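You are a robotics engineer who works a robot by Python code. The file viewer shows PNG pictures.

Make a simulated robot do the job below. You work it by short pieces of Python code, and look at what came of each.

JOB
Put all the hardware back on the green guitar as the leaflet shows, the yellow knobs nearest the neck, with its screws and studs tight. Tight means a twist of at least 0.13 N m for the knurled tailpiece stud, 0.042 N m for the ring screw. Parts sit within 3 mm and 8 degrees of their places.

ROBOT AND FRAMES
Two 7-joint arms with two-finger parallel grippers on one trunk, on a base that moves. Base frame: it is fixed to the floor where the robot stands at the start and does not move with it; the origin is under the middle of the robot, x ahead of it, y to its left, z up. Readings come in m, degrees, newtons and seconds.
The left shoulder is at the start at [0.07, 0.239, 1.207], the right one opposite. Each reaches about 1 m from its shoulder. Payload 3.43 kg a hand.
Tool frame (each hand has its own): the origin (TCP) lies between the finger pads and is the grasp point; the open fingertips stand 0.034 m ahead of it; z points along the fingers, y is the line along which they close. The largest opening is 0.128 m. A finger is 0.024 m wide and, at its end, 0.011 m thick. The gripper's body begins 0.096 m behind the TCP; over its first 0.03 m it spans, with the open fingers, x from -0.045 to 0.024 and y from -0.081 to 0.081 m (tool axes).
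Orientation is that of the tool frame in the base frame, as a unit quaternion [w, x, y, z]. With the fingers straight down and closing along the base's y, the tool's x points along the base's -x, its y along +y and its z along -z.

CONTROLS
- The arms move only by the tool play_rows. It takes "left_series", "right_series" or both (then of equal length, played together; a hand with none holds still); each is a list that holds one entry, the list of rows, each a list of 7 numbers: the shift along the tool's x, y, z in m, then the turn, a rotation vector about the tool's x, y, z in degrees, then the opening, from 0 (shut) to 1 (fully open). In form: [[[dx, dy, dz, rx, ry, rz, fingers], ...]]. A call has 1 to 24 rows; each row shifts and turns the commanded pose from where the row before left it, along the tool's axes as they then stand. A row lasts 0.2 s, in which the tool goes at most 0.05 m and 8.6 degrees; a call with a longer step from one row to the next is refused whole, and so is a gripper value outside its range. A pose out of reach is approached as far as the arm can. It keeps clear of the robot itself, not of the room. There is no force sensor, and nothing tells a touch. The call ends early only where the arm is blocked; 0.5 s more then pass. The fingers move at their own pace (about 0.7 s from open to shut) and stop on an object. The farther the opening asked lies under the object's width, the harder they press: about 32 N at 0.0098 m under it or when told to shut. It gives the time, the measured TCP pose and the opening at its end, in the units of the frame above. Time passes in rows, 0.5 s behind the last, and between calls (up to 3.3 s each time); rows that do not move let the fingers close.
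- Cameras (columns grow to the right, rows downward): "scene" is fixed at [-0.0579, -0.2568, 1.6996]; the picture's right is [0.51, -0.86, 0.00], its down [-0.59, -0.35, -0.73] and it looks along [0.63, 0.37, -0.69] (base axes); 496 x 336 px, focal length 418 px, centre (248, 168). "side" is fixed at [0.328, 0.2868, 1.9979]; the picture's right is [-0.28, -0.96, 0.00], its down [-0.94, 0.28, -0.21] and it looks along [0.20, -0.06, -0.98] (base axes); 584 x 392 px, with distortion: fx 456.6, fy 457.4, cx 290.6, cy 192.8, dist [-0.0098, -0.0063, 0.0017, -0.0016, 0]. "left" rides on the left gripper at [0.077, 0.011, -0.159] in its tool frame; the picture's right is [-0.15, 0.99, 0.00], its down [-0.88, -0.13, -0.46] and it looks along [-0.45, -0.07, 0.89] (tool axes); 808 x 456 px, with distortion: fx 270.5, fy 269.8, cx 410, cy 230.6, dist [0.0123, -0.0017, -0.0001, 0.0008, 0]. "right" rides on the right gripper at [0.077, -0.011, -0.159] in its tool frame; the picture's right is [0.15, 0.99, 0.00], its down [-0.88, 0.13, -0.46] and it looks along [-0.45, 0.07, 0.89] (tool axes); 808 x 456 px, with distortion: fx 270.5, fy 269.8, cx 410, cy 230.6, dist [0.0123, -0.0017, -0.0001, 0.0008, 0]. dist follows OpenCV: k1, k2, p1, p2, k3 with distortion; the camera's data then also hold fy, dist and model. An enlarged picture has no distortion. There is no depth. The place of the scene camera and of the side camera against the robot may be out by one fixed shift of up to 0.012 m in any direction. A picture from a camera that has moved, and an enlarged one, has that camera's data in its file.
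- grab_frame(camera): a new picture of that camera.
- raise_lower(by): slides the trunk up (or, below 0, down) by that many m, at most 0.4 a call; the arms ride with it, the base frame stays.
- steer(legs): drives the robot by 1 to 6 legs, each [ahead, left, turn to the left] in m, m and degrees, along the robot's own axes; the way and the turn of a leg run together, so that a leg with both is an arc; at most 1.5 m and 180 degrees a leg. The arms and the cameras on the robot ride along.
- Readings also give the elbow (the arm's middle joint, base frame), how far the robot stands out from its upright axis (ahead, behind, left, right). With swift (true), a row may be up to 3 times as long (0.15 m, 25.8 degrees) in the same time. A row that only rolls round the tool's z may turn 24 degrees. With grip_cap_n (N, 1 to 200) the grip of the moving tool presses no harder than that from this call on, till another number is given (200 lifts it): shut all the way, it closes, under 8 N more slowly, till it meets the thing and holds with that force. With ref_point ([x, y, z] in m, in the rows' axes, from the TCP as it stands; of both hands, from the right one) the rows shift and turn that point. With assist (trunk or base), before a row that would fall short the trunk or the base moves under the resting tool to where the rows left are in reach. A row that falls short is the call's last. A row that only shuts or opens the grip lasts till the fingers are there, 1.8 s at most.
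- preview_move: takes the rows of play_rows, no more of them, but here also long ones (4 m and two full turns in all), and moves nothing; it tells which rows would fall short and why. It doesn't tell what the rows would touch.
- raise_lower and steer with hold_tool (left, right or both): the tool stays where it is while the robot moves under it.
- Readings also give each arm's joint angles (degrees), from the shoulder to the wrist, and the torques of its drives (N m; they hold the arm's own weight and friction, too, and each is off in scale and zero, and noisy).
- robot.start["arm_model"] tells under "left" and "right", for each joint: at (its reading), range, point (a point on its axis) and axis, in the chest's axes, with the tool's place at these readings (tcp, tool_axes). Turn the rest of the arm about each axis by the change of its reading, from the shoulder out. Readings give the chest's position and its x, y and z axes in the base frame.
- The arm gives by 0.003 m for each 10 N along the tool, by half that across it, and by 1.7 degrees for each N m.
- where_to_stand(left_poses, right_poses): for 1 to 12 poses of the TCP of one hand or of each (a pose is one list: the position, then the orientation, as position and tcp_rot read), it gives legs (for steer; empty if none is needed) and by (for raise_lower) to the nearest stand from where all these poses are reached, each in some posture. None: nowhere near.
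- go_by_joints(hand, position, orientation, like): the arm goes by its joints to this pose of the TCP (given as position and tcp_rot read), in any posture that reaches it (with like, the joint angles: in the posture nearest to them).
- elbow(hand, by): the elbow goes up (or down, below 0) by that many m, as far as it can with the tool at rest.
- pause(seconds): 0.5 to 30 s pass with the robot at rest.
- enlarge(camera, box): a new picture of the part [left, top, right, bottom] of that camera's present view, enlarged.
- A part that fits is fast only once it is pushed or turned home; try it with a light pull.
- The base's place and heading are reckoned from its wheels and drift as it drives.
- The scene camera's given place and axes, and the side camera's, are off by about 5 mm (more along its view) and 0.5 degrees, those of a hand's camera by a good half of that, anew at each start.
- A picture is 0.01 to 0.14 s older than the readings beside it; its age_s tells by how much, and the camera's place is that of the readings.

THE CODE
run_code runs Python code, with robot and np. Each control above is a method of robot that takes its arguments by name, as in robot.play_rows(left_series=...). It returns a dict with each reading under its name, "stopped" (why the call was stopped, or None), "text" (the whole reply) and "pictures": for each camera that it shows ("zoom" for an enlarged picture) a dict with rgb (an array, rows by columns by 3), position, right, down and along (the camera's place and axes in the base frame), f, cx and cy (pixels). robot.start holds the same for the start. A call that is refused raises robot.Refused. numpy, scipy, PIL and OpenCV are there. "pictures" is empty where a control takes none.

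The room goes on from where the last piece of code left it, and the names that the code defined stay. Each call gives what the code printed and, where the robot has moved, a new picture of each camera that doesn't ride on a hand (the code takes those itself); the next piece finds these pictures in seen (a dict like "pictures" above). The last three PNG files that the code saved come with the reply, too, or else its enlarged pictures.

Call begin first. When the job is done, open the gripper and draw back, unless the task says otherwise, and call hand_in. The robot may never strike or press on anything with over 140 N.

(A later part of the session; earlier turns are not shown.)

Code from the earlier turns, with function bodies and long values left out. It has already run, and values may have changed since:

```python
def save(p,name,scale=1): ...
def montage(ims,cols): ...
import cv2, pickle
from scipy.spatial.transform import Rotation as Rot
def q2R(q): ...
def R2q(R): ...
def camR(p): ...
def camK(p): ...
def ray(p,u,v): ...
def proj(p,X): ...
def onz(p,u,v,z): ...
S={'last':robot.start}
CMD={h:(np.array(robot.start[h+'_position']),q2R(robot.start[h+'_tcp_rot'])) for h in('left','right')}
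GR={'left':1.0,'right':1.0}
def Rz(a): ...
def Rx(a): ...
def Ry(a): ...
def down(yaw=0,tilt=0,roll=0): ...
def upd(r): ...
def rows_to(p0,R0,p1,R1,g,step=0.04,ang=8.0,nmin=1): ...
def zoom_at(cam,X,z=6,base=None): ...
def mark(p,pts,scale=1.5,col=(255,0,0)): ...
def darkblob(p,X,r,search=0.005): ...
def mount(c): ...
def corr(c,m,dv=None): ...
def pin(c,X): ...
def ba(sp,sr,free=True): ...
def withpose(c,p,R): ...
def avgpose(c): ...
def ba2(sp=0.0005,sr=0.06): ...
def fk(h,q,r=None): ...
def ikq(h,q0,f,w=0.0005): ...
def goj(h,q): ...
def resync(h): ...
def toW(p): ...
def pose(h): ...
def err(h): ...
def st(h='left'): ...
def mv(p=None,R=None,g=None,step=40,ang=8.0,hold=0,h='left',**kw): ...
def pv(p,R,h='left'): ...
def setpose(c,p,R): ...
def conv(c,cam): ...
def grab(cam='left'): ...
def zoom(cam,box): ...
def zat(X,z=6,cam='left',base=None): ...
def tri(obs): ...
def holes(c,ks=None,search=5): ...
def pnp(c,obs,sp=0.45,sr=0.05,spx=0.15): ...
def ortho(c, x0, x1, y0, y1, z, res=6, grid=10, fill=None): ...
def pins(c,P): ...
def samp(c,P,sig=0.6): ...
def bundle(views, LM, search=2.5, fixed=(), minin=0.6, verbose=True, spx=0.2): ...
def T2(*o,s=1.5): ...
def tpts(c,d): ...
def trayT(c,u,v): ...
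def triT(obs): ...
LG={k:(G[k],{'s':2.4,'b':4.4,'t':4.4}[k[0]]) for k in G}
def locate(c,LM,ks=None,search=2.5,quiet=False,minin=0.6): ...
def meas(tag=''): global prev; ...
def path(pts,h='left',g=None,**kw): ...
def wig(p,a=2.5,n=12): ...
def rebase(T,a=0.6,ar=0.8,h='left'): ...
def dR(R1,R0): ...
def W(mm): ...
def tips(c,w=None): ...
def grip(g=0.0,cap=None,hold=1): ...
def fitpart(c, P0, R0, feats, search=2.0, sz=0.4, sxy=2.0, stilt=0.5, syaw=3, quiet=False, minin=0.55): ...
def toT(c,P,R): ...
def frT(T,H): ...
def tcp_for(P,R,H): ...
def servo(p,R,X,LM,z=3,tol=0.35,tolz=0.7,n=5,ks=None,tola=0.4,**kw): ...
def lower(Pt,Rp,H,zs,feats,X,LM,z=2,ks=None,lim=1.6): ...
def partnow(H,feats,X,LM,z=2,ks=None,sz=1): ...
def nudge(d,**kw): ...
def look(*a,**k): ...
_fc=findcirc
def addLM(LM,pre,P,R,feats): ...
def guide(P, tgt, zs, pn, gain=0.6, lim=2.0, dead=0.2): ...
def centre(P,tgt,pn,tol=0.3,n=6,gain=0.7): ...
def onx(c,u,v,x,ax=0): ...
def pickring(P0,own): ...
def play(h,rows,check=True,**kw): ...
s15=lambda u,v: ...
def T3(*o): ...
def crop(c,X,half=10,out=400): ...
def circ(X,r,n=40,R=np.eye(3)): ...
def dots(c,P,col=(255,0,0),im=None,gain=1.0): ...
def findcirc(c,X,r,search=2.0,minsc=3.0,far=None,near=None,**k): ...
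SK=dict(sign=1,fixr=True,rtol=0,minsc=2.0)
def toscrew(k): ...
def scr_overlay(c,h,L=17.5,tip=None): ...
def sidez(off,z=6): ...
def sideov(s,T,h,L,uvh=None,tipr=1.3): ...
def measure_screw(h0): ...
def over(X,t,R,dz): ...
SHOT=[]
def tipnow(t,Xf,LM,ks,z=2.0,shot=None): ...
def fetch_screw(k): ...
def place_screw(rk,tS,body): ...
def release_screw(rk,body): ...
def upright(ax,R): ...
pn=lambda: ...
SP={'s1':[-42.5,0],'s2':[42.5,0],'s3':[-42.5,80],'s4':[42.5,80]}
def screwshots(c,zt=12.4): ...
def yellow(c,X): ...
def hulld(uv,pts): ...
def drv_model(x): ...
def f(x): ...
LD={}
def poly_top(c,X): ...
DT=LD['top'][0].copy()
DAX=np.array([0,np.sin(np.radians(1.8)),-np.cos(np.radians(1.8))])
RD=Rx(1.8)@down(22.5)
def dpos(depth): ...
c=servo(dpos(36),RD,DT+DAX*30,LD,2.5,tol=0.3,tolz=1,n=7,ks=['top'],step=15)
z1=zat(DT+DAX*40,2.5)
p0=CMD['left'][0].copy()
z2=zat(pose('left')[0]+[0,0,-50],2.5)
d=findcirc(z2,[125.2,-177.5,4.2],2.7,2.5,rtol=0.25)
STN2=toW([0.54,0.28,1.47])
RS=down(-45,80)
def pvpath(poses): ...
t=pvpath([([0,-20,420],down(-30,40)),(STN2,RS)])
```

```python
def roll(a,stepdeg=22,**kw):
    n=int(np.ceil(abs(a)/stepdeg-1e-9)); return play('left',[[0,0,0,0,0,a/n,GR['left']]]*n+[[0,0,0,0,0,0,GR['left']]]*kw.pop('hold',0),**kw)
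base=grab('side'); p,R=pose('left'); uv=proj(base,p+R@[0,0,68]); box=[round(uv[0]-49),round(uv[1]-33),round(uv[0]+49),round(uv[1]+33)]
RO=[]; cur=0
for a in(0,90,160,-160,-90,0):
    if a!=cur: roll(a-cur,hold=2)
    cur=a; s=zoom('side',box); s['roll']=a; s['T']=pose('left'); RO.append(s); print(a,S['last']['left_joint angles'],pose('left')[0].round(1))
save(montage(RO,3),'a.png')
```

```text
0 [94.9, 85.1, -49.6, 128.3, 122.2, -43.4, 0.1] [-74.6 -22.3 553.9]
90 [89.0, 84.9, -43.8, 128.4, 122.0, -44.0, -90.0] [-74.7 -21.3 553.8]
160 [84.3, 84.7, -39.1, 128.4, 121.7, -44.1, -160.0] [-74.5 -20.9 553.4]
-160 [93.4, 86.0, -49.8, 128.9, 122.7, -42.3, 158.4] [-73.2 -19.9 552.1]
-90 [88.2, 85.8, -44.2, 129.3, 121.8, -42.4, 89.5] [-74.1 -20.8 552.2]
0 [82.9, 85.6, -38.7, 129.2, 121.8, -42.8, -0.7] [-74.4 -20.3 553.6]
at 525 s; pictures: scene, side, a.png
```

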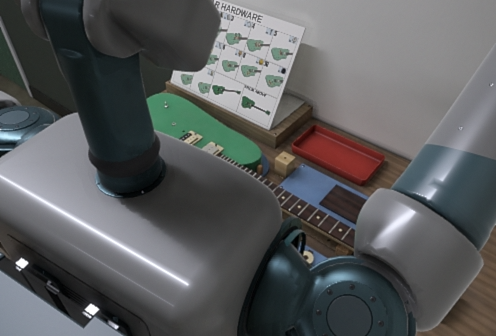

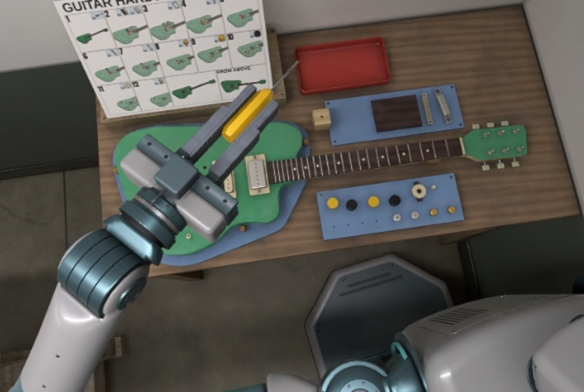

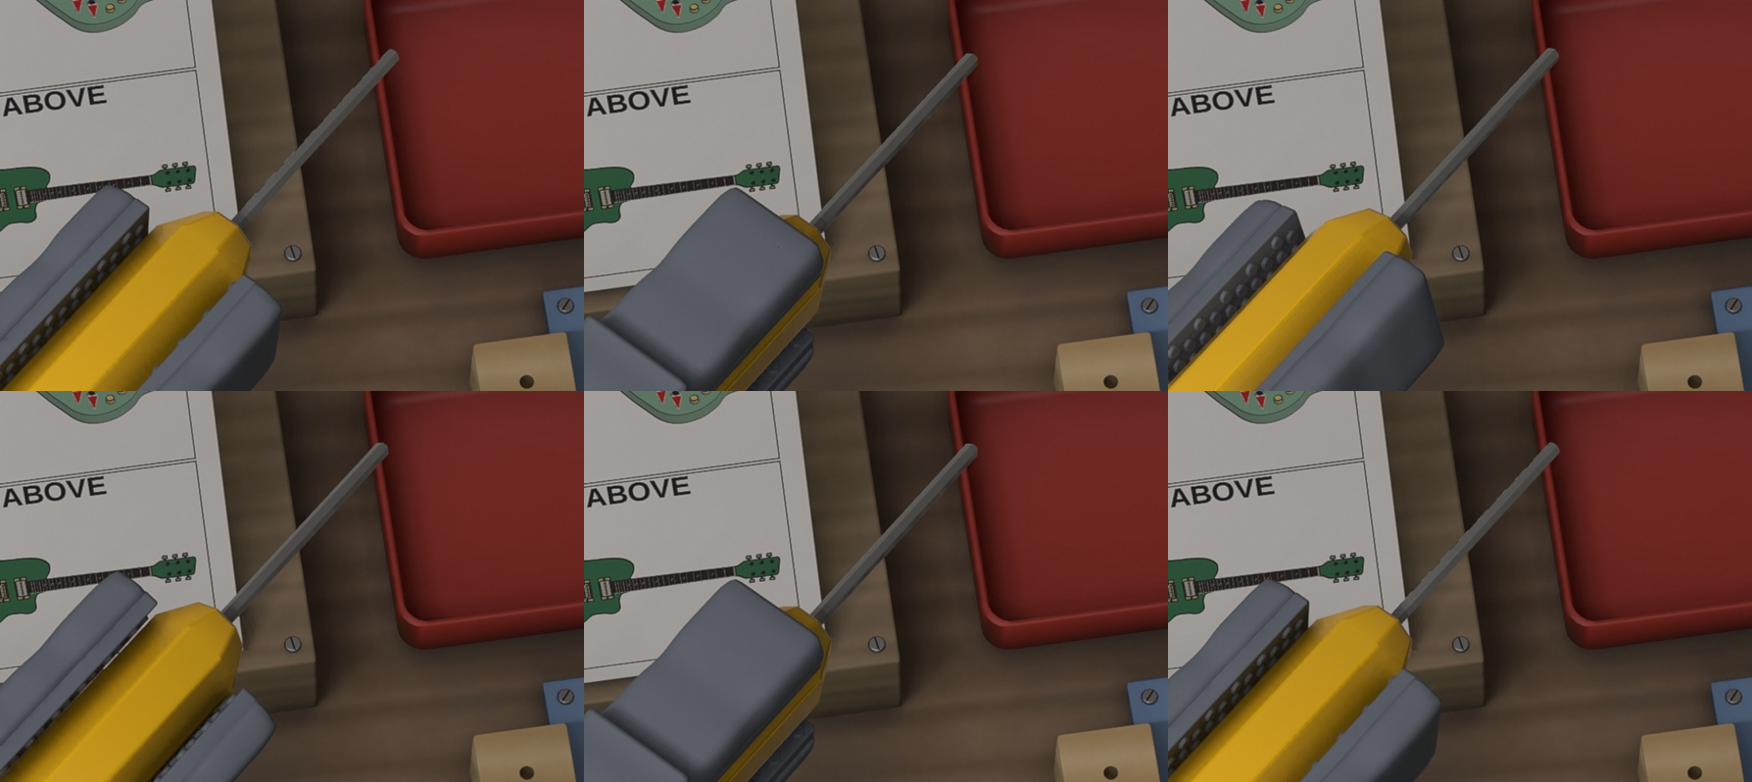

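```python
mv([0,-20,420],down(-30,40)); mv([0,40,200],down(0),hold=1); st()
GV=[]; FIX=['b1','b2','t1','t2']
mv([50,40,150],down(0),hold=1); GV.append(look([0,70,6],LG,2.0,FIX))
zt=zat(pose('left')[0]+[0,0,-100],6)
def sz(c):
    out=[]
    for k,xy in SP.items():
        z6=zat([*xy,12],6); setpose(z6,*c['T']); out.append(z6)
    return out
ZS=[sz(GV[-1])]
mv([0,10,150],down(-90),hold=1); GV.append(look([0,70,6],LG,1.8,FIX)); ZS.append(sz(GV[-1]))
mv([0,90,150],down(90),hold=1); GV.append(look([0,70,6],LG,1.8,FIX)); ZS.append(sz(GV[-1]))
for k in list(LG):
    if k[0]=='d': LG.pop(k)
bundle(GV,LG,1.5,fixed=FIX)
for c,zs in zip(GV,ZS):
    for z6 in zs: setpose(z6,*c['T'])
def heads(ZS,zt=13):
    out={}
    for i,(k,xy) in enumerate(SP.items()):
        ob=[]
        for zs in ZS:
            d=findcirc(zs[i],[*xy,zt],2.25,1.5,**SK)
            if d and d['inl']>0.6: ob.append((zs[i],*d['uv']))
        if len(ob)>1: out[k]=tri(ob); print(k,out[k])
    return out
H0=heads(ZS)
p,R=zt['T']; save(dots(crop(zt,p+R@[0,0,100],8,600),[p+R@[0,0,z] for z in range(90,116,2)]+list(circ(p+R@[0,0,106],1.6,12,R)),gain=1.4),'a.png')
```

```text
l pos [ -2.1  39.  198.8] err [-2.1 -1.  -1.2] [ 0.01 -0.11 -0.19] w 22.8 q [  85   58  -72  115   93 -103   48] tau [19.64, 1.39, 9.67, -0.63, 0.13, 0.05, -0.08]
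loc ['b1', 'b2', 't1', 't2'] d [-0.82 -0.86 -0.49 -0.04  0.02 -0.02] res 0.12
loc ['b1', 'b2'] d [-0.27 -0.09 -0.07 -0.    0.01 -0.02] res 0.08
loc ['b1'] d [-0.37  0.15  0.08  0.01  0.01  0.  ] res 0.03
pm0 [-25.04  -0.07  12.33] r 2.43 n 3 res [0. 0. 0.]
pm2 [-5.01 -0.12 12.25] r 2.42 n 3 res [0.1 0.1 0. ]
pm5 [25.03 -0.17 12.1 ] r 2.35 n 3 res [0.1 0.1 0. ]
z0 [24.67 89.89 11.97] r 2.25 n 3 res [0.1 0.  0.1]
z1 [24.75 70.77 12.17] r 2.4 n 3 res [0. 0. 0.]
z2 [ 4.65 89.96 12.11] r 2.17 n 3 res [0. 0. 0.]
z3 [-5.34 70.95 11.82] r 2.45 n 3 res [0.  0.1 0.1]
z4 [-25.35  90.04  12.2 ] r 2.12 n 3 res [0.  0.1 0. ]
z5 [-25.39  71.02  12.06] r 1.81 n 3 res [0. 0. 0.]
dv [[-0.75, -0.79, -0.66, -0.03, 0.02, 0.01], [-0.25, -0.13, 0.13, -0.01, 0.01, -0.02], [-0.43, 0.07, 0.13, 0.0, 0.01, -0.02]]
s1 (array([-42.22,   0.11,  13.92]), [0.12, 0.18, 0.2])
s2 (array([42.41,  0.22, 13.87]), [0.1, 0.1])
s3 (array([-42.3 ,  79.87,  13.79]), [0.08, 0.17, 0.18])
s4 (array([42.52, 79.95, 13.65]), [0.05, 0.2, 0.16])
at 539 s; pictures: scene, side, a.png
```

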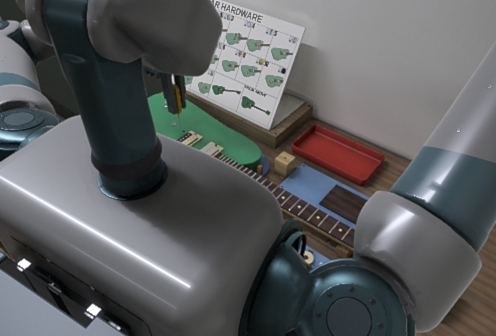

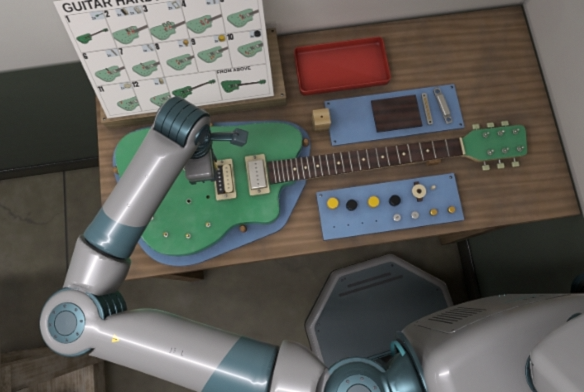

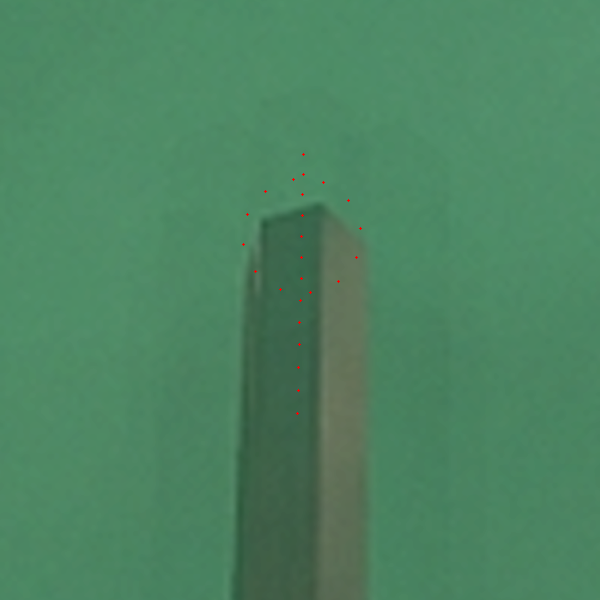

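```python
tD=np.array([0,0.13,104.0])
GK=list(LG); print(GK)
def focus(k,yaw):
    xy=np.array(SP[k]); return np.array([xy[0]*0.4,xy[1]*0.5+25,8.])
def dnow(k,shot=True,z=2.2,quiet=False):
    X=np.array([*SP[k],10.]); p,R=pose('left')
    c=look(X*[0.6,1,1]+R[:,0]*18+[0,(12 if SP[k][1]<40 else 0),0],LG,z,GK,quiet=True); P=c['T'][0]+c['T'][1]@tD; r=S['last']
    if not quiet: print('n',len(c['nm']),'tip',(P-[*SP[k],0]).round(2),'cmd-true',(CMD['left'][0]-c['T'][0]).round(1),'q7',r['left_joint angles'][6],'tau',r['left_joint torques'])
    if shot:
        z6=zat(X+[0,0,3],6); setpose(z6,*c['T']); SHOT.append(np.clip(crop(z6,X+[0,0,3],7,250)['rgb']*1.5,0,255).astype(np.uint8))
    return c,P
def hover(k,yaw,ztip,tol=0.3,n=7):
    R=down(yaw); tgt=np.array([*SP[k],ztip])
    for i in range(n):
        mv(tgt-R@tD,R,hold=1,step=15); c,P=dnow(k,False,quiet=True); e=P-tgt; er=dR(c['T'][1],R); print('hover',len(c['nm']),e.round(2),er.round(2))
        if np.linalg.norm(e[:2])<tol and abs(e[2])<0.8 and np.abs(er).max()<0.45: break
        if i<n-1:
            # correct the tip, not the TCP
            a=0.9 if np.linalg.norm(e)>1.5 else 0.6; p,Rc=CMD['left']; tipc=p+Rc@tD+a*e
            if np.abs(er).max()>0.35: Rc=Rot.from_rotvec(er*0.7,degrees=True).as_matrix()@Rc
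            CMD['left']=(tipc-Rc@tD,Rc)
    return c,P
k='s2'; SHOT.clear()
mv([42.5,0,150],down(110)); st()
hover(k,110,22,1,2); c,P=hover(k,110,14.8)
pn=lambda:dnow(k); c,P=pn()
for i in range(4):
    e=np.array(SP[k])-P[:2]; e[np.abs(e)<0.25]=0
    nudge([*(0.4*e),-1.1]); c,P=pn()
save(montage(SHOT,5),'a.png')
```

```text
['b1', 'b2', 't1', 't2', 'pm0', 'pm2', 'pm5', 'z0', 'z1', 'z2', 'z3', 'z4', 'z5']
l pos [ 42.6   0.1 150.5] err [0.1 0.1 0.5] [-0.18 -0.3  -0.1 ] w 22.8 q [  82   50  -75  109   87 -100  160] tau [22.1, 2.67, 9.96, 0.08, 0.03, 0.17, -0.08]
hover 4 [ 1.23 -0.76 -0.7 ] [-0.14 -0.3  -0.06]
hover 4 [-0.62 -0.66  0.19] [-0.13 -0.36 -0.08]
hover 5 [-1.5  -0.76  1.41] [-0.12 -0.29 -0.05]
hover 5 [ 0.14 -0.01 -0.54] [-0.13 -0.28 -0.1 ]
n 5 tip [ 0.14 -0.01 14.26] cmd-true [ 0.4 -0.2  0.5] q7 159.4 tau [21.82, 3.52, 10.0, 0.55, 0.03, 0.15, -0.07]
n 5 tip [ 0.29  0.41 13.  ] cmd-true [ 0.3 -0.7  0.7] q7 159.3 tau [21.92, 3.67, 9.77, 0.61, 0.01, 0.13, -0.04]
n 5 tip [ 0.26 -0.16 11.68] cmd-true [ 0.1 -0.1  0.9] q7 159.4 tau [21.88, 2.63, 9.72, 0.79, 0.07, 0.25, -0.02]
n 5 tip [ 0.2  -0.16 10.9 ] cmd-true [ 0.2 -0.   0.6] q7 159.5 tau [20.73, 3.22, 9.25, 0.89, 0.23, 0.21, 0.01]
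n 5 tip [ 0.21 -0.19 10.95] cmd-true [ 0.2 -0.2 -0.5] q7 159.3 tau [19.45, 2.97, 8.12, 0.36, -0.03, 0.22, -0.05]
at 545 s; pictures: scene, side, a.png
```

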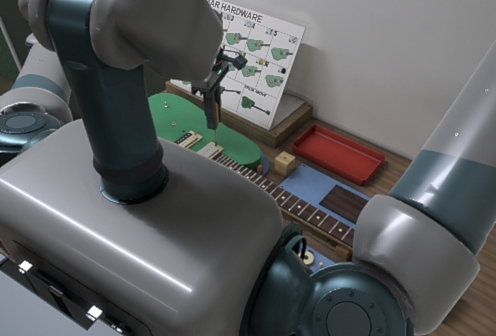

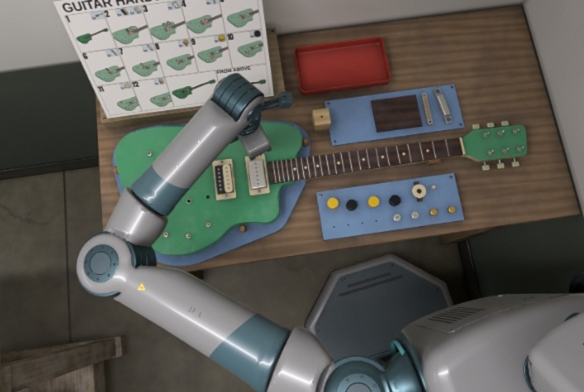

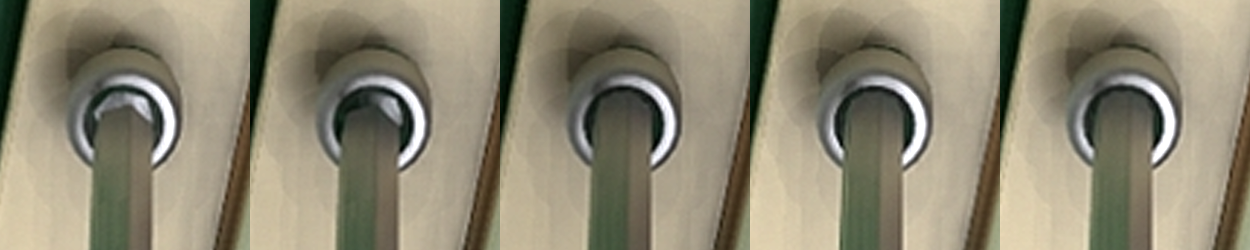

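```python
SHOT.clear()
for i in range(5):
    roll(60,20); c,P=pn()
    if abs(S['last']['left_joint torques'][6])>0.2: break
save(montage(SHOT,5),'a.png')
```

```text
n 11 tip [ 0.11 -0.07 10.42] cmd-true [ 0.2 -0.4 -0. ] q7 99.4 tau [19.78, 2.86, 8.25, -0.11, -0.23, 0.04, -0.05]
n 10 tip [ 0.1  -0.02 10.58] cmd-true [ 0.4 -0.4 -0.2] q7 39.6 tau [19.49, 3.16, 7.86, 0.54, -0.21, 0.1, -0.05]
n 8 tip [ 0.28  0.08 10.69] cmd-true [-0.1 -0.8 -0.3] q7 -20.5 tau [18.9, 2.56, 8.09, 0.28, 0.0, 0.08, -0.01]
n 8 tip [ 0.34 -0.12 10.52] cmd-true [-0.1 -0.4 -0.1] q7 -80.4 tau [19.84, 2.35, 8.42, -0.27, -0.22, 0.07, -0.06]
n 5 tip [ 0.14 -0.21 10.28] cmd-true [-0.1 -0.5  0.1] q7 -140.3 tau [19.54, 2.48, 8.16, 0.33, -0.19, 0.27, -0.02]
at 550 s; pictures: scene, side, a.png
```

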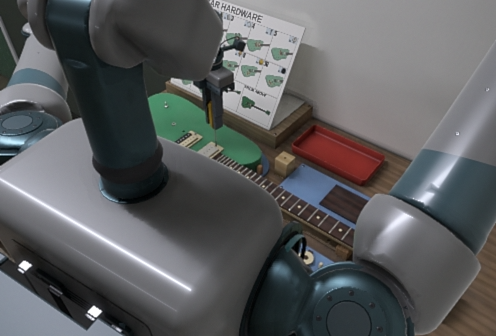

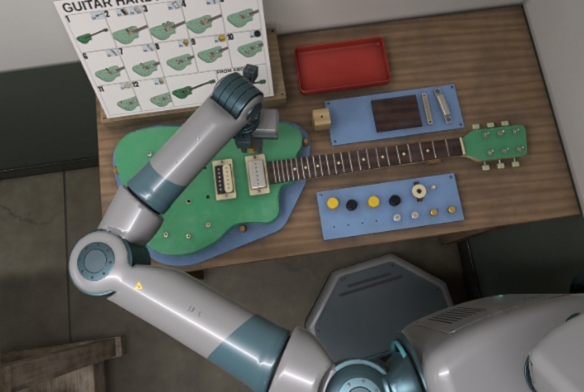

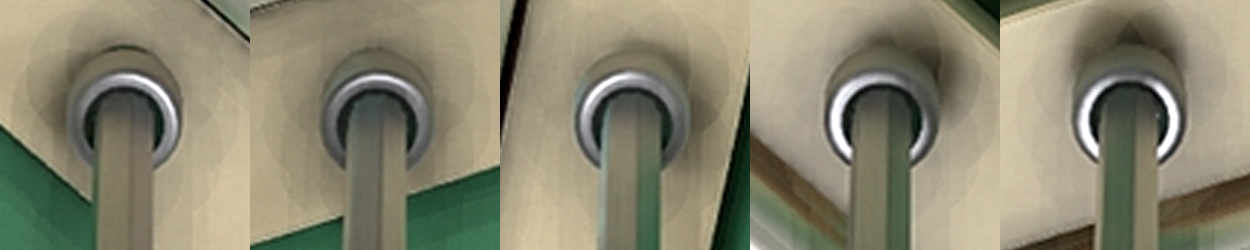

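```python
def tau(j): return S['last']['left_joint torques'][j]
def engage(k,yaw,zexp,verbose=False):
    # zexp: expected tip height when home in the socket
    for attempt in range(4):
        import io,contextlib
        buf=io.StringIO()
        with contextlib.redirect_stdout(buf):
            c,P=hover(k,yaw,zexp+3.6,tol=0.35); b=tau(2); base=[b]
            for i in range(7):
                e=np.array(SP[k])-P[:2]; e[np.abs(e)<0.25]=0
                nudge([*(0.4*e),-1.1 if P[2]>zexp+1.2 or b-tau(2)<0.6 else -0.6]); c,P=dnow(k,False)
                if b-tau(2)>1.1: break
        if verbose: print(buf.getvalue())
        ok=P[2]<zexp+1.25 and np.linalg.norm(P[:2]-SP[k])<0.7
        print('engage',k,'tip',(P-[*SP[k],0]).round(2),'load',round(b-tau(2),1),'ok' if ok else 'MISS')
        if ok: return c,P
        nudge([0,0,5],step=3)
    raise RuntimeError('no engage')
def stroke(k,total=300,step=60,lim=0.16):
    done=0; T=[]
    while done<total-1e-6:
        a=min(step,total-done); roll(a,20); done+=a; T.append(tau(6))
        if tau(6)<-lim: break
    c,P=dnow(k,True,quiet=True); print('  turned',done,'tip',(P-[*SP[k],0]).round(2),'t3',tau(2),'t7',T); return done,P,tau(6)<-lim
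def rewind(a):
    nudge([0,0,6.0],step=3); roll(-a)
SHOT.clear(); zs=10.3; turned={'s2':300}
for i in range(2):
    rewind(300); c,P=engage(k,110,zs); d,P,tight=stroke(k); turned[k]+=d; zs=P[2]
    if tight: break
save(montage(SHOT,5),'a.png')
```

```text
engage s2 tip [ 0.13  0.09 10.04] load 1.3 ok
  turned 300 tip [ 0.12 -0.21  9.79] t3 9.31 t7 [-0.01, -0.01, -0.06, -0.07, -0.05]
engage s2 tip [ 0.15 -0.1   9.9 ] load 1.5 ok
  turned 300 tip [ 0.18 -0.19  9.15] t3 9.31 t7 [-0.07, -0.07, -0.06, -0.06, -0.08]
at 581 s; pictures: scene, side, a.png
```

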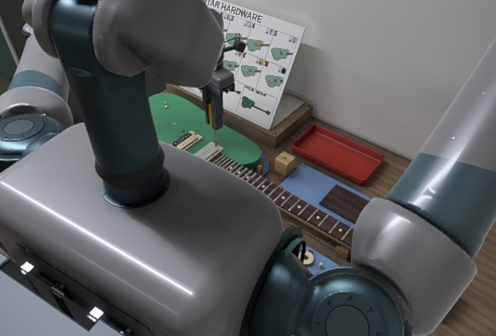

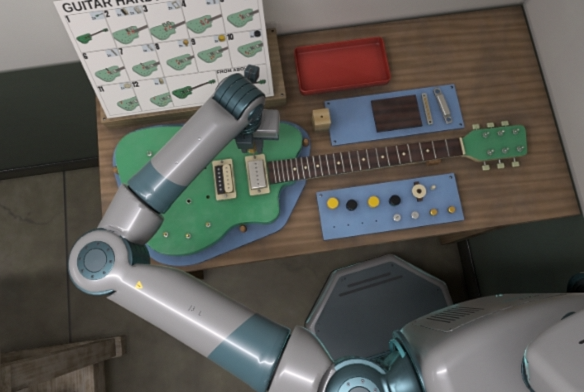

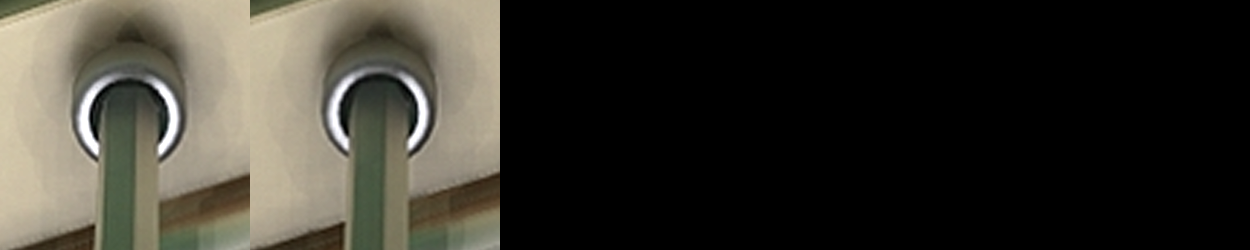

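```python
def stroke(k,total=300,step=60,lim=0.14):
    done=0; T=[]; fed=False
    while done<total-1e-6:
        if done>=100 and not fed: nudge([0,0,-0.5]); fed=True
        a=min(step,total-done); roll(a,20); done+=a; T.append(tau(6))
        if tau(6)<-lim: break
    tight=tau(6)<-lim
    c,P=dnow(k,True,quiet=True); print('  turned',done,'tip',(P-[*SP[k],0]).round(2),'t3',tau(2),'t7',(np.array(T)*100).round().astype(int).tolist()); return done,P,tight
SHOT.clear()
for i in range(3):
    rewind(300); c,P=engage(k,110,zs); d,P,tight=stroke(k,step=12); turned[k]+=d; zs=P[2]
    if tight: break
print(turned); save(montage(SHOT,3),'a.png')
```

```text
engage s2 tip [ 0.22  0.03 10.1 ] load 1.5 ok
  turned 300 tip [ 0.07 -0.27  8.57] t3 9.37 t7 [-8, 0, -4, -9, -7, -8, -7, -7, -7, -7, -3, -7, -8, -7, -7, -1, -7, -8, -6, -4, -8, -8, -4, -8, -8]
engage s2 tip [ 0.17 -0.09  8.78] load 1.3 ok
  turned 300 tip [-0.13 -0.08  8.07] t3 7.42 t7 [0, -8, -9, -8, 1, -7, -7, -6, -4, -9, -7, -5, -8, 0, -8, -7, -8, -7, -4, -6, -6, -8, -11, -8, -4]
engage s2 tip [ 0.12 -0.05  7.98] load 1.6 ok
  turned 300 tip [ 0.18 -0.29  8.  ] t3 8.02 t7 [-6, -7, -6, -1, -7, -6, -7, -3, -7, -5, -8, -7, -6, -9, -8, -8, -7, -11, -8, -9, -9, -9, -9, -8, -7]
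{'s2': 1800}
at 671 s; pictures: scene, side, a.png
```

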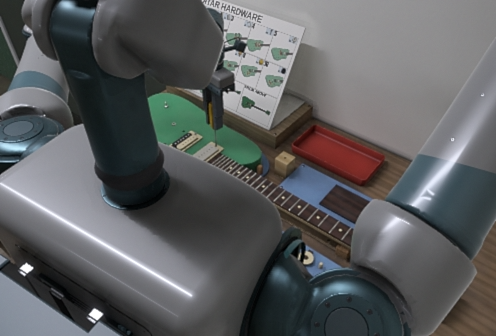

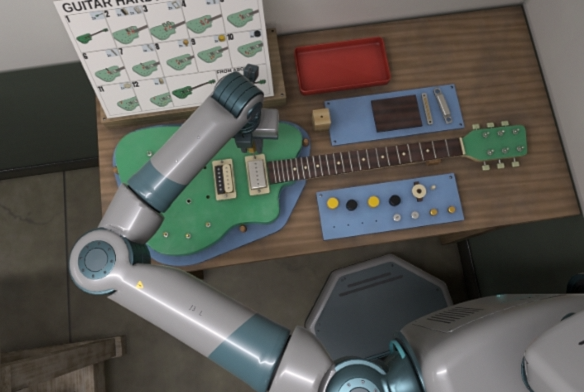

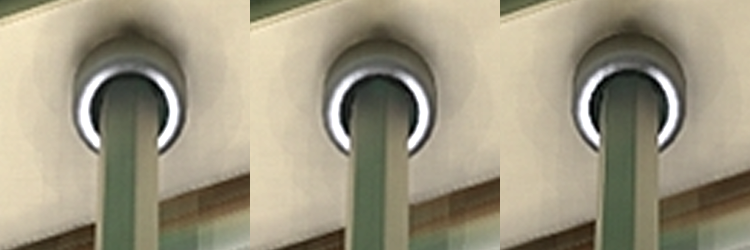

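```python
def headviews(ks):
    ZS=[]
    for p,yaw in(([0,10,150],-180),([0,10,150],-90),([10,40,150],0),([0,80,150],90)):
        mv(p,down(yaw),hold=1); c=look([0,45,6],LG,2.0,GK,quiet=True); zs=[]
        for kk,xy in SP.items():
            if kk in ks: z6=zat([*xy,11],6); setpose(z6,*c['T']); zs.append(z6)
            else: zs.append(None)
        ZS.append(zs)
    return ZS
def heads(ZS,zt=11):
    out={}
    for i,(k,xy) in enumerate(SP.items()):
        ob=[]
        for zs in ZS:
            if zs[i] is None: continue
            d=findcirc(zs[i],[*xy,zt],2.25,1.8,**SK)
            if d and d['inl']>0.6: ob.append((zs[i],*d['uv']))
        if len(ob)>1: out[k]=tri(ob); print(k,out[k])
    return out
nudge([0,0,8],step=3); nudge([0,0,25])
ZS1=headviews(['s1','s2']); heads(ZS1)
save(montage([dots(crop(zs[1],[42.5,0,9],7,350),circ([42.5,0,6.1],3.3,24),gain=1.4) for zs in ZS1],4),'a.png')
```

```text
s1 (array([-42.32,   0.08,  13.5 ]), [0.16, 0.14, 0.15])
at 684 s; pictures: scene, side, a.png
```

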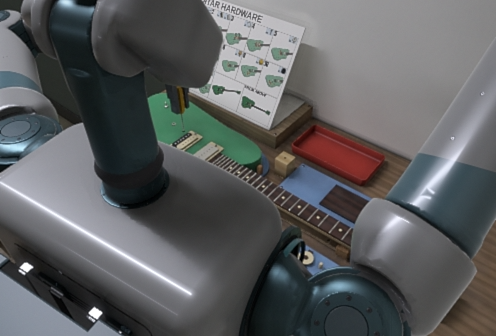

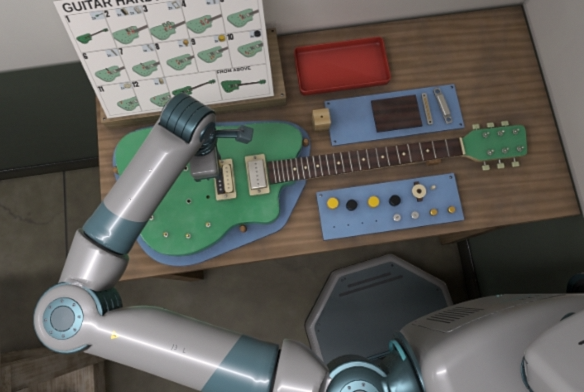

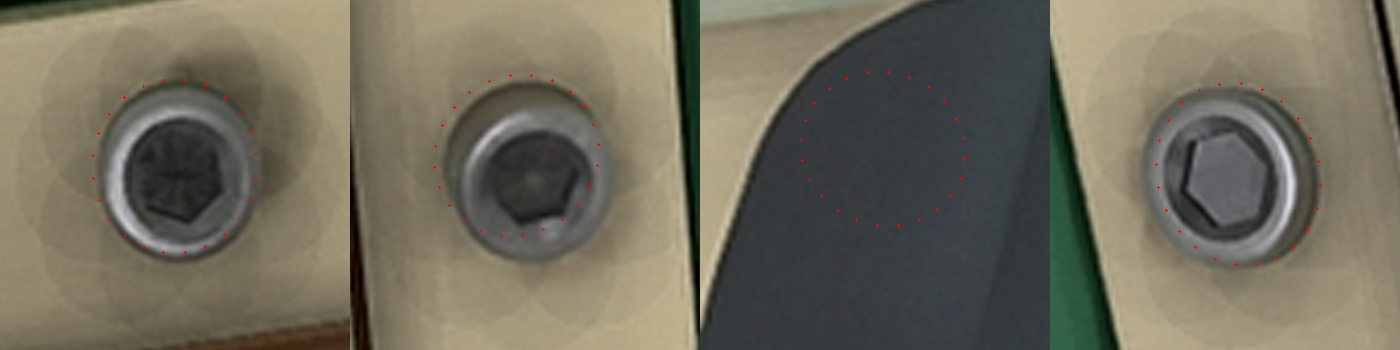

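```python
def headz(z6,xy,zt):
    d=_fc(z6,[*xy,zt],2.25,1.5,sign=1,fixr=True,rtol=0)
    if not d: return None
    o,r=ray(z6,*d['uv']); t=np.dot(np.array(xy)-o[:2],r[:2])/np.dot(r[:2],r[:2]); X=o+r*t
    return round(X[2],2),round(np.degrees(np.arccos(-r[2])),0),round(d['inl'],2)
for zs in ZS1: print('s1',headz(zs[0],[-42.4,0.05],13),'s2',headz(zs[1],[42.5,0.05],10.3))
save(montage([ortho(zs[1],37.5,47.5,-5,5,9.0,35,0) for zs in ZS1]+[ortho(zs[1],37.5,47.5,-5,5,12.0,35,0) for zs in ZS],4),'a.png')
```

```text
s1 (np.float64(13.19), np.float64(22.0), np.float64(0.33)) s2 (np.float64(12.02), np.float64(7.0), np.float64(0.48))
s1 (np.float64(13.38), np.float64(19.0), np.float64(1.0)) s2 (np.float64(11.1), np.float64(17.0), np.float64(0.5))
s1 (np.float64(12.93), np.float64(11.0), np.float64(1.0)) s2 (np.float64(10.17), np.float64(22.0), np.float64(0.35))
s1 (np.float64(14.12), np.float64(6.0), np.float64(1.0)) s2 (np.float64(10.16), np.float64(10.0), np.float64(0.98))
at 684 s; pictures: a.png
```

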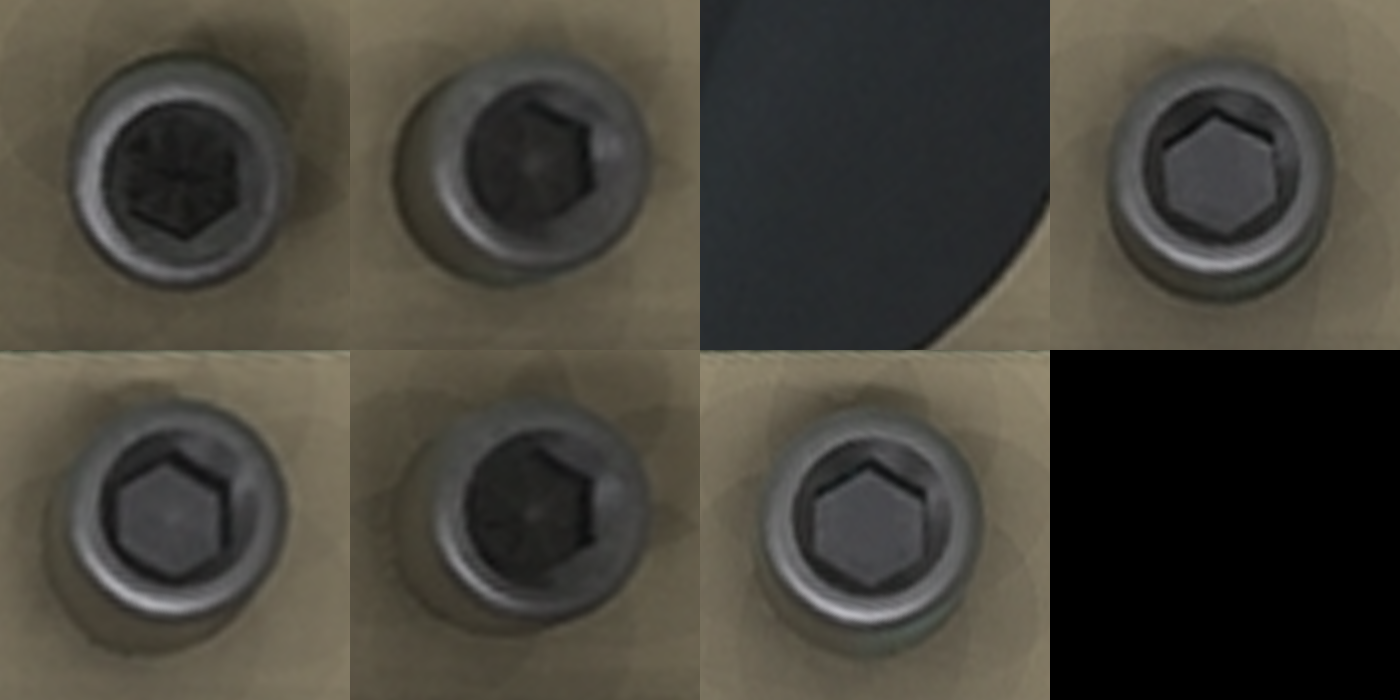

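```python
SHOT.clear(); mv([42.5,0,135],down(110))
c,P=engage(k,110,7.8); d,P,tight=stroke(k,total=90,step=6); turned[k]+=d; zs=P[2]
def peek(k,yaw=None):
    nudge([0,0,8],step=3); nudge([0,0,14],step=14); p,R=CMD['left']; mv(p-R[:,0]*35,hold=1)
    c=look([SP[k][0]*0.5,45,6],LG,2.0,GK,quiet=True); z6=zat([*SP[k],10],6); setpose(z6,*c['T']); x,y=SP[k]
    print('headz',headz(z6,[x,y+0.05],10.0)); return np.clip(ortho(z6,x-5,x+5,y-5,y+5,9.0,35,0)*1.5,0,255).astype(np.uint8),z6
im,z6=peek(k); save(im,'a.png')
```

```text
engage s2 tip [ 0.08 -0.04  8.02] load 2.0 ok
  turned 90 tip [ 0.17 -0.01  7.91] t3 7.95 t7 [-8, -7, -8, -1, -6, -3, -8, -7, -7, -10, -7, -7, -9, -10, -5]
headz (np.float64(12.18), np.float64(9.0), np.float64(0.94))
at 703 s; pictures: scene, side, a.png
```

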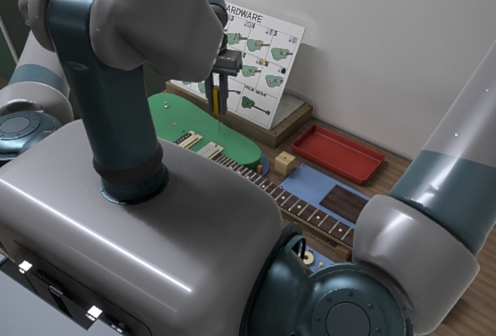

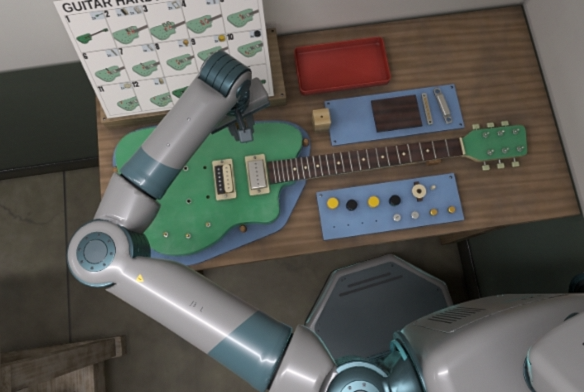

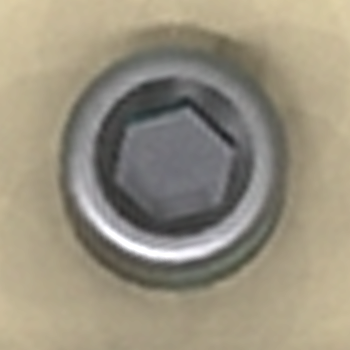

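```python
def lowview(X,yaw=90,tilt=45,dist=150,side=45):
    R=down(yaw,tilt); p=np.array(X,float)-R[:,2]*dist-R[:,0]*side
    tipz=(p+R[:,2]*104)[2]; print('tip z',round(tipz),pv(p,R)); return p,R
mv([42,-20,160],down(90))
p,R=lowview([42.5,0,8],90,40,135,30); mv(p,R,hold=1); st()
c=look([20,20,8],LG,2.2,GK); z6=zat([42.5,0,8],6); setpose(z6,*c['T']); z7=zat([-42.5,0,8],6); setpose(z7,*c['T'])
save(np.hstack([dots(crop(z6,[42.5,0,8],7,560),np.r_[circ([42.5,0,6.05],3.25,30),circ([42.5,0,10],2.25,30)],gain=1.5),dots(crop(z7,[-42.5,0,8],7,560),np.r_[circ([-42.5,0,6.2],3.25,30),circ([-42.5,0,13.3],2.25,30)],gain=1.5)]),'a.png')
```

```text
tip z 51 every row is in reach
l pos [ 42.4 -64.2 132.6] err [-0.1 -0.4  1.9] [-0.19 -0.21  0.28] w 22.8 q [ 102   23 -114  109   85 -107  166] tau [25.08, 0.35, 8.87, -1.39, -0.14, -0.64, -0.09]
loc ['b1', 'pm0', 'pm2', 'pm5', 'z1', 'z2', 'z3', 'z4'] d [ 0.18  0.88 -0.04 -0.06  0.03 -0.01] res 0.54
at 707 s; pictures: scene, side, a.png
```

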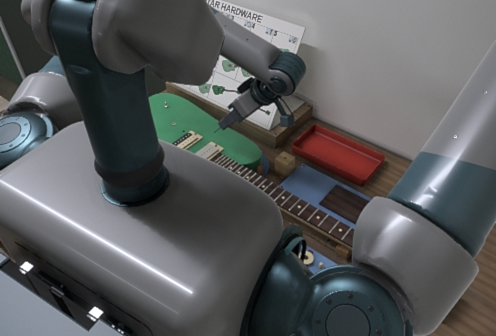

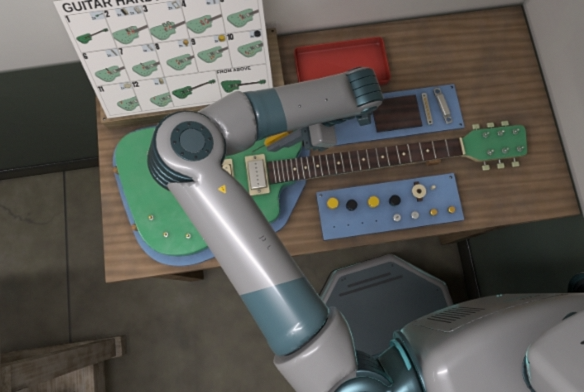

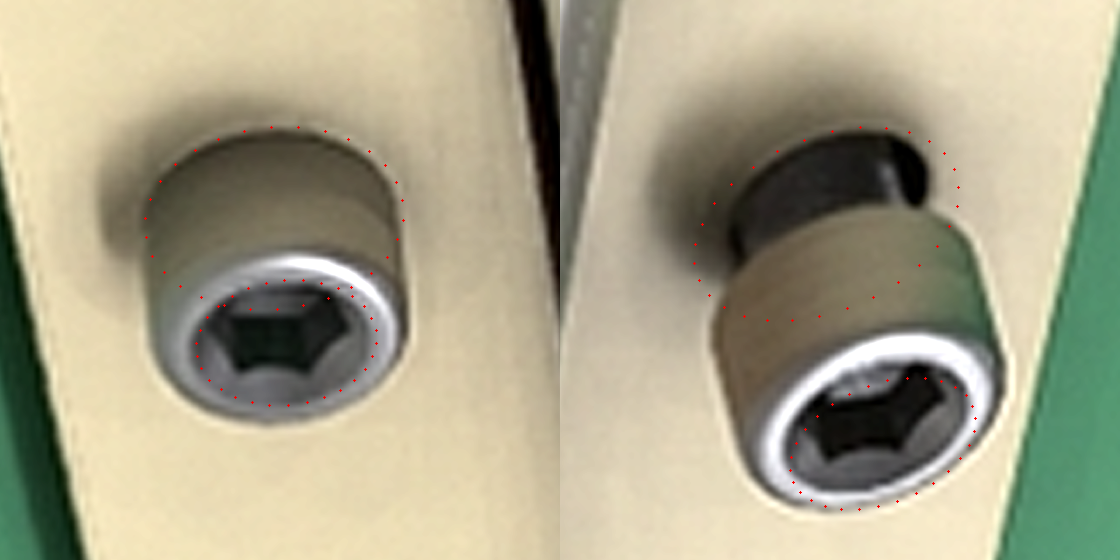

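```python
def socket_angle(z6,xy,zt):
    # angle of the hex corners (deg, mod 60) from the edge directions inside the socket
    im=ortho(z6,xy[0]-2.6,xy[0]+2.6,xy[1]-2.6,xy[1]+2.6,zt-1.2,30,0).astype(np.float32).mean(-1)
    im=cv2.GaussianBlur(im,(0,0),1.5); gy,gx=np.gradient(im); n=im.shape[0]; yy,xx=np.mgrid[:n,:n]-(n-1)/2
    m_=np.hypot(xx,yy)<1.85*30; ang=np.arctan2(-gx,-gy); w=(gx**2+gy**2)*m_
    s=(w*np.exp(6j*ang)).sum(); return round(float((np.degrees(np.angle(s))/6+30)%60),1),round(float(abs(s)/w.sum()),2)
print('before',socket_angle(ZS[2][1],[42.5,0],12.8),socket_angle(ZS1[3][1],[42.5,0],10))
mv([42.5,0,150],down(90)); mv([42.5,0,135],down(110),hold=1)
def fine(n,step=3):
    T=[]
    for i in range(n):
        roll(step); T.append(tau(6))
        if tau(6)<-0.25: break
    print((np.array(T)*100).round().astype(int).tolist(),'t3',tau(2)); return T
fine(10); mv([42.5,0,135],down(110))
im0,z6=peek(k); print(socket_angle(z6,[42.5,0],10))
mv([42.5,0,135],down(110)); c,P=engage(k,110,7.8); nudge([0,0,-1.8]); dnow(k,False)
fine(13); im,z6=peek(k); print(socket_angle(z6,[42.5,0],10)); save(np.hstack([im0,im]),'a.png')
```

```text
before (59.4, 0.69) (4.8, 0.68)
[-5, -7, -7, -7, -4, 2, -4, -5, -6, -3] t3 10.26
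headz (np.float64(10.23), np.float64(8.0), np.float64(1.0))
(46.5, 0.67)
engage s2 tip [0.04 0.01 8.18] load 1.3 ok
n 5 tip [ 0.03 -0.03  8.01] cmd-true [ 0.8 -0.  -2.3] q7 160.3 tau [18.89, -1.86, 7.73, -0.09, 0.55, -0.03, -0.02]
[-9, -6, -7, -8, -9, -7, -6, -11, -5, -6, -12, -5, -8] t3 7.47
headz (np.float64(9.72), np.float64(9.0), np.float64(0.94))
(44.5, 0.67)
at 738 s; pictures: scene, side, a.png
```

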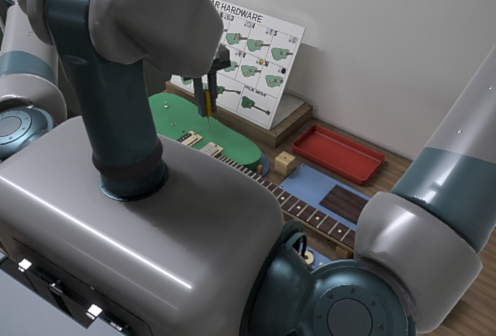

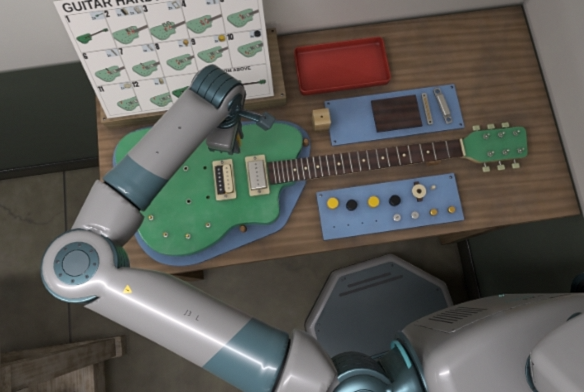

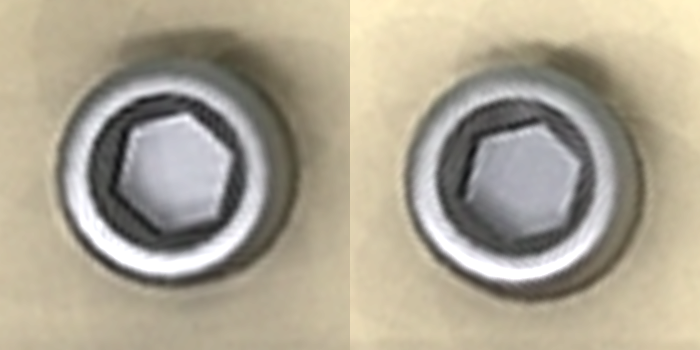

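```python
SP['ref']=[42.5,12]
mv([42.5,12,130],down(20)); c,P=hover('ref',20,8.5,tol=1,n=2); b=tau(2)
for i in range(8):
    nudge([0,0,-0.8]); c,P=dnow('ref',False)
    if b-tau(2)>1.3: break
z6=zat([42.5,12,7],6); setpose(z6,*c['T']); im=np.clip(crop(z6,[42.5,12,7],5,500)['rgb']*1.5,0,255).astype(np.uint8)
nudge([0,0,12],step=4); SP.pop('ref')
save(im,'a.png')
```

```text
hover 12 [ 0.13  0.93 -0.61] [-0.16 -0.41  0.1 ]
n 12 tip [0.23 0.79 7.87] cmd-true [ 0.5 -1.1 -0.2] q7 68.4 tau [22.0, -0.81, 10.04, -0.84, 0.13, 0.0, -0.04]
n 12 tip [0.48 0.49 7.3 ] cmd-true [ 0.3 -0.8 -0.4] q7 68.5 tau [21.78, -0.73, 9.78, -0.39, 0.04, 0.12, -0.01]
n 12 tip [ 0.31 -0.14  6.98] cmd-true [ 0.5 -0.2 -0.9] q7 68.6 tau [21.81, -1.58, 9.68, -0.27, 0.03, 0.05, 0.0]
n 12 tip [ 0.31 -0.31  6.95] cmd-true [ 0.5 -0.1 -1.6] q7 68.4 tau [20.42, -0.61, 8.96, -0.86, -0.12, 0.07, -0.03]
n 12 tip [ 0.33 -0.3   7.01] cmd-true [ 0.4 -0.2 -2.5] q7 68.4 tau [20.7, -1.08, 8.79, -0.7, -0.15, 0.04, -0.02]
n 12 tip [ 0.37 -0.29  7.01] cmd-true [ 0.4 -0.2 -3.3] q7 68.3 tau [19.6, -1.67, 8.09, -1.05, -0.24, 0.07, -0.01]
at 745 s; pictures: scene, side, a.png
```

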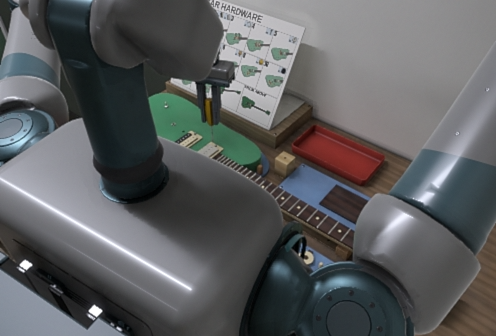

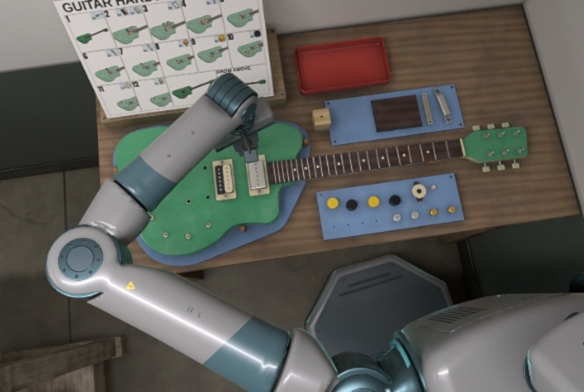

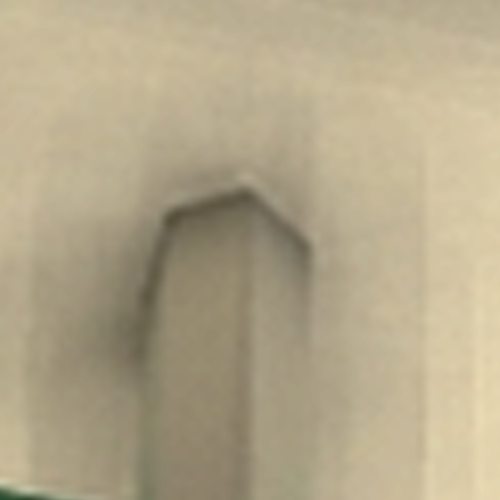

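```python
tD=np.array([0,0.13,104.95])
def test(k,sa,turn,step=2,extra=1.0,base=60,zexp=7.05):
    yaw=(sa+23.4-base)%60+base
    mv([*SP[k],130],down(yaw)); c,P=engage(k,yaw,zexp); nudge([0,0,-extra]); c,P=dnow(k,False)
    fine(int(turn/step),step); c,P=dnow(k,False)
    im,z6=peek(k); a=socket_angle(z6,SP[k],10); print('socket',sa,'->',a,'moved',round((sa-a[0])%60,1)); return a[0],im
sa,im=test('s2',44.5,20); save(im,'a.png',0.6)
```

```text
engage s2 tip [-0.16  0.04  8.29] load 1.2 ok
n 8 tip [-0.18  0.12  8.09] cmd-true [-0.6  0.  -2.8] q7 117.9 tau [19.26, -1.86, 7.39, -0.88, -0.11, 0.45, -0.01]
[-9, -9, -7, -6, -6, -5, -7, -9, -7, -6] t3 8.54
n 11 tip [-0.14  0.06  7.14] cmd-true [-0.2 -0.8 -1.9] q7 98.0 tau [19.96, -0.35, 8.54, -0.75, 0.09, -0.06, -0.06]
headz (np.float64(9.37), np.float64(9.0), np.float64(1.0))
socket 44.5 -> (45.2, 0.64) moved 59.3
at 762 s; pictures: scene, side, a.png
```

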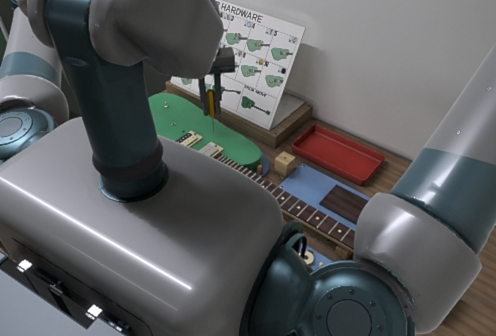

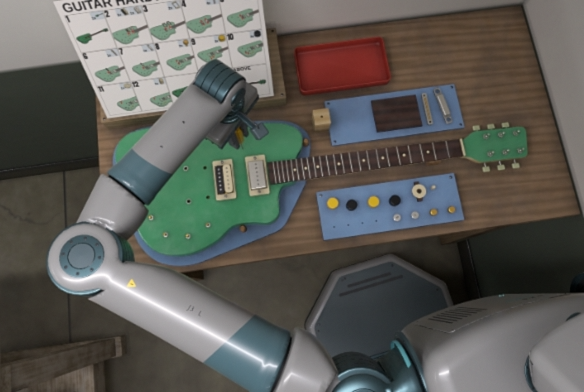

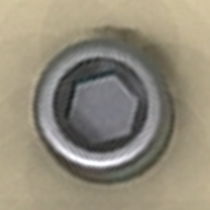

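```python
def logroll(n,step):
    T=[];Q=[]
    for i in range(n):
        roll(step); T.append(tau(6)); Q.append(S['last']['left_joint angles'][6])
        if tau(6)<-0.25: break
    return np.array(T),np.array(Q)
k='s2'; yaw=(45+23.4+30)%60+60
mv([*SP[k],130],down(yaw)); Tf,Qf=logroll(24,1.5); print('free',(Tf*100).round().astype(int).tolist(),Tf.mean())
mv([*SP[k],130],down(yaw)); c,P=engage(k,yaw,7.05); nudge([0,0,-2]); c,P=dnow(k,False)
Ts,Qs=logroll(20,1.5); c,P=dnow(k,False); Ts2,Qs2=logroll(20,1.5); c,P=dnow(k,False)
print('socket',(np.r_[Ts,Ts2]*100).round().astype(int).tolist())
im,z6=peek(k); print(socket_angle(z6,SP[k],10)); save(im,'a.png',0.5)
```

```text
free [-4, -4, -3, -7, -4, -5, 0, -6, -8, -4, -8, -3, -5, -4, -8, -9, -5, -7, -8, -5, -5, -5, -3, -4] -0.05166666666666667
engage s2 tip [ 0.17 -0.21  7.74] load 1.7 ok
n 4 tip [ 0.2  -0.18  7.52] cmd-true [-0.9  0.4 -3.9] q7 148.4 tau [17.68, -2.2, 7.22, -0.26, 0.06, 0.96, -0.04]
n 7 tip [-0.04 -0.01  7.21] cmd-true [-0.3 -0.6 -3.6] q7 118.5 tau [18.95, -0.21, 7.92, -0.72, -0.55, 0.25, -0.05]
n 12 tip [-0.08 -0.01  7.1 ] cmd-true [-0.7 -0.3 -3.4] q7 88.5 tau [17.59, -0.77, 6.95, -0.75, -0.24, 0.24, -0.07]
socket [-11, -6, -7, -5, -7, -6, -6, -8, -4, -5, -7, -7, -10, -6, -6, -8, -7, -7, -10, -5, -10, -10, -7, -6, -8, -10, -8, -9, -12, -8, -9, -8, -6, -6, -6, -9, -1, -10, -8, -7]
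headz (np.float64(9.5), np.float64(9.0), np.float64(0.96))
(33.9, 0.62)
at 808 s; pictures: scene, side, a.png
```

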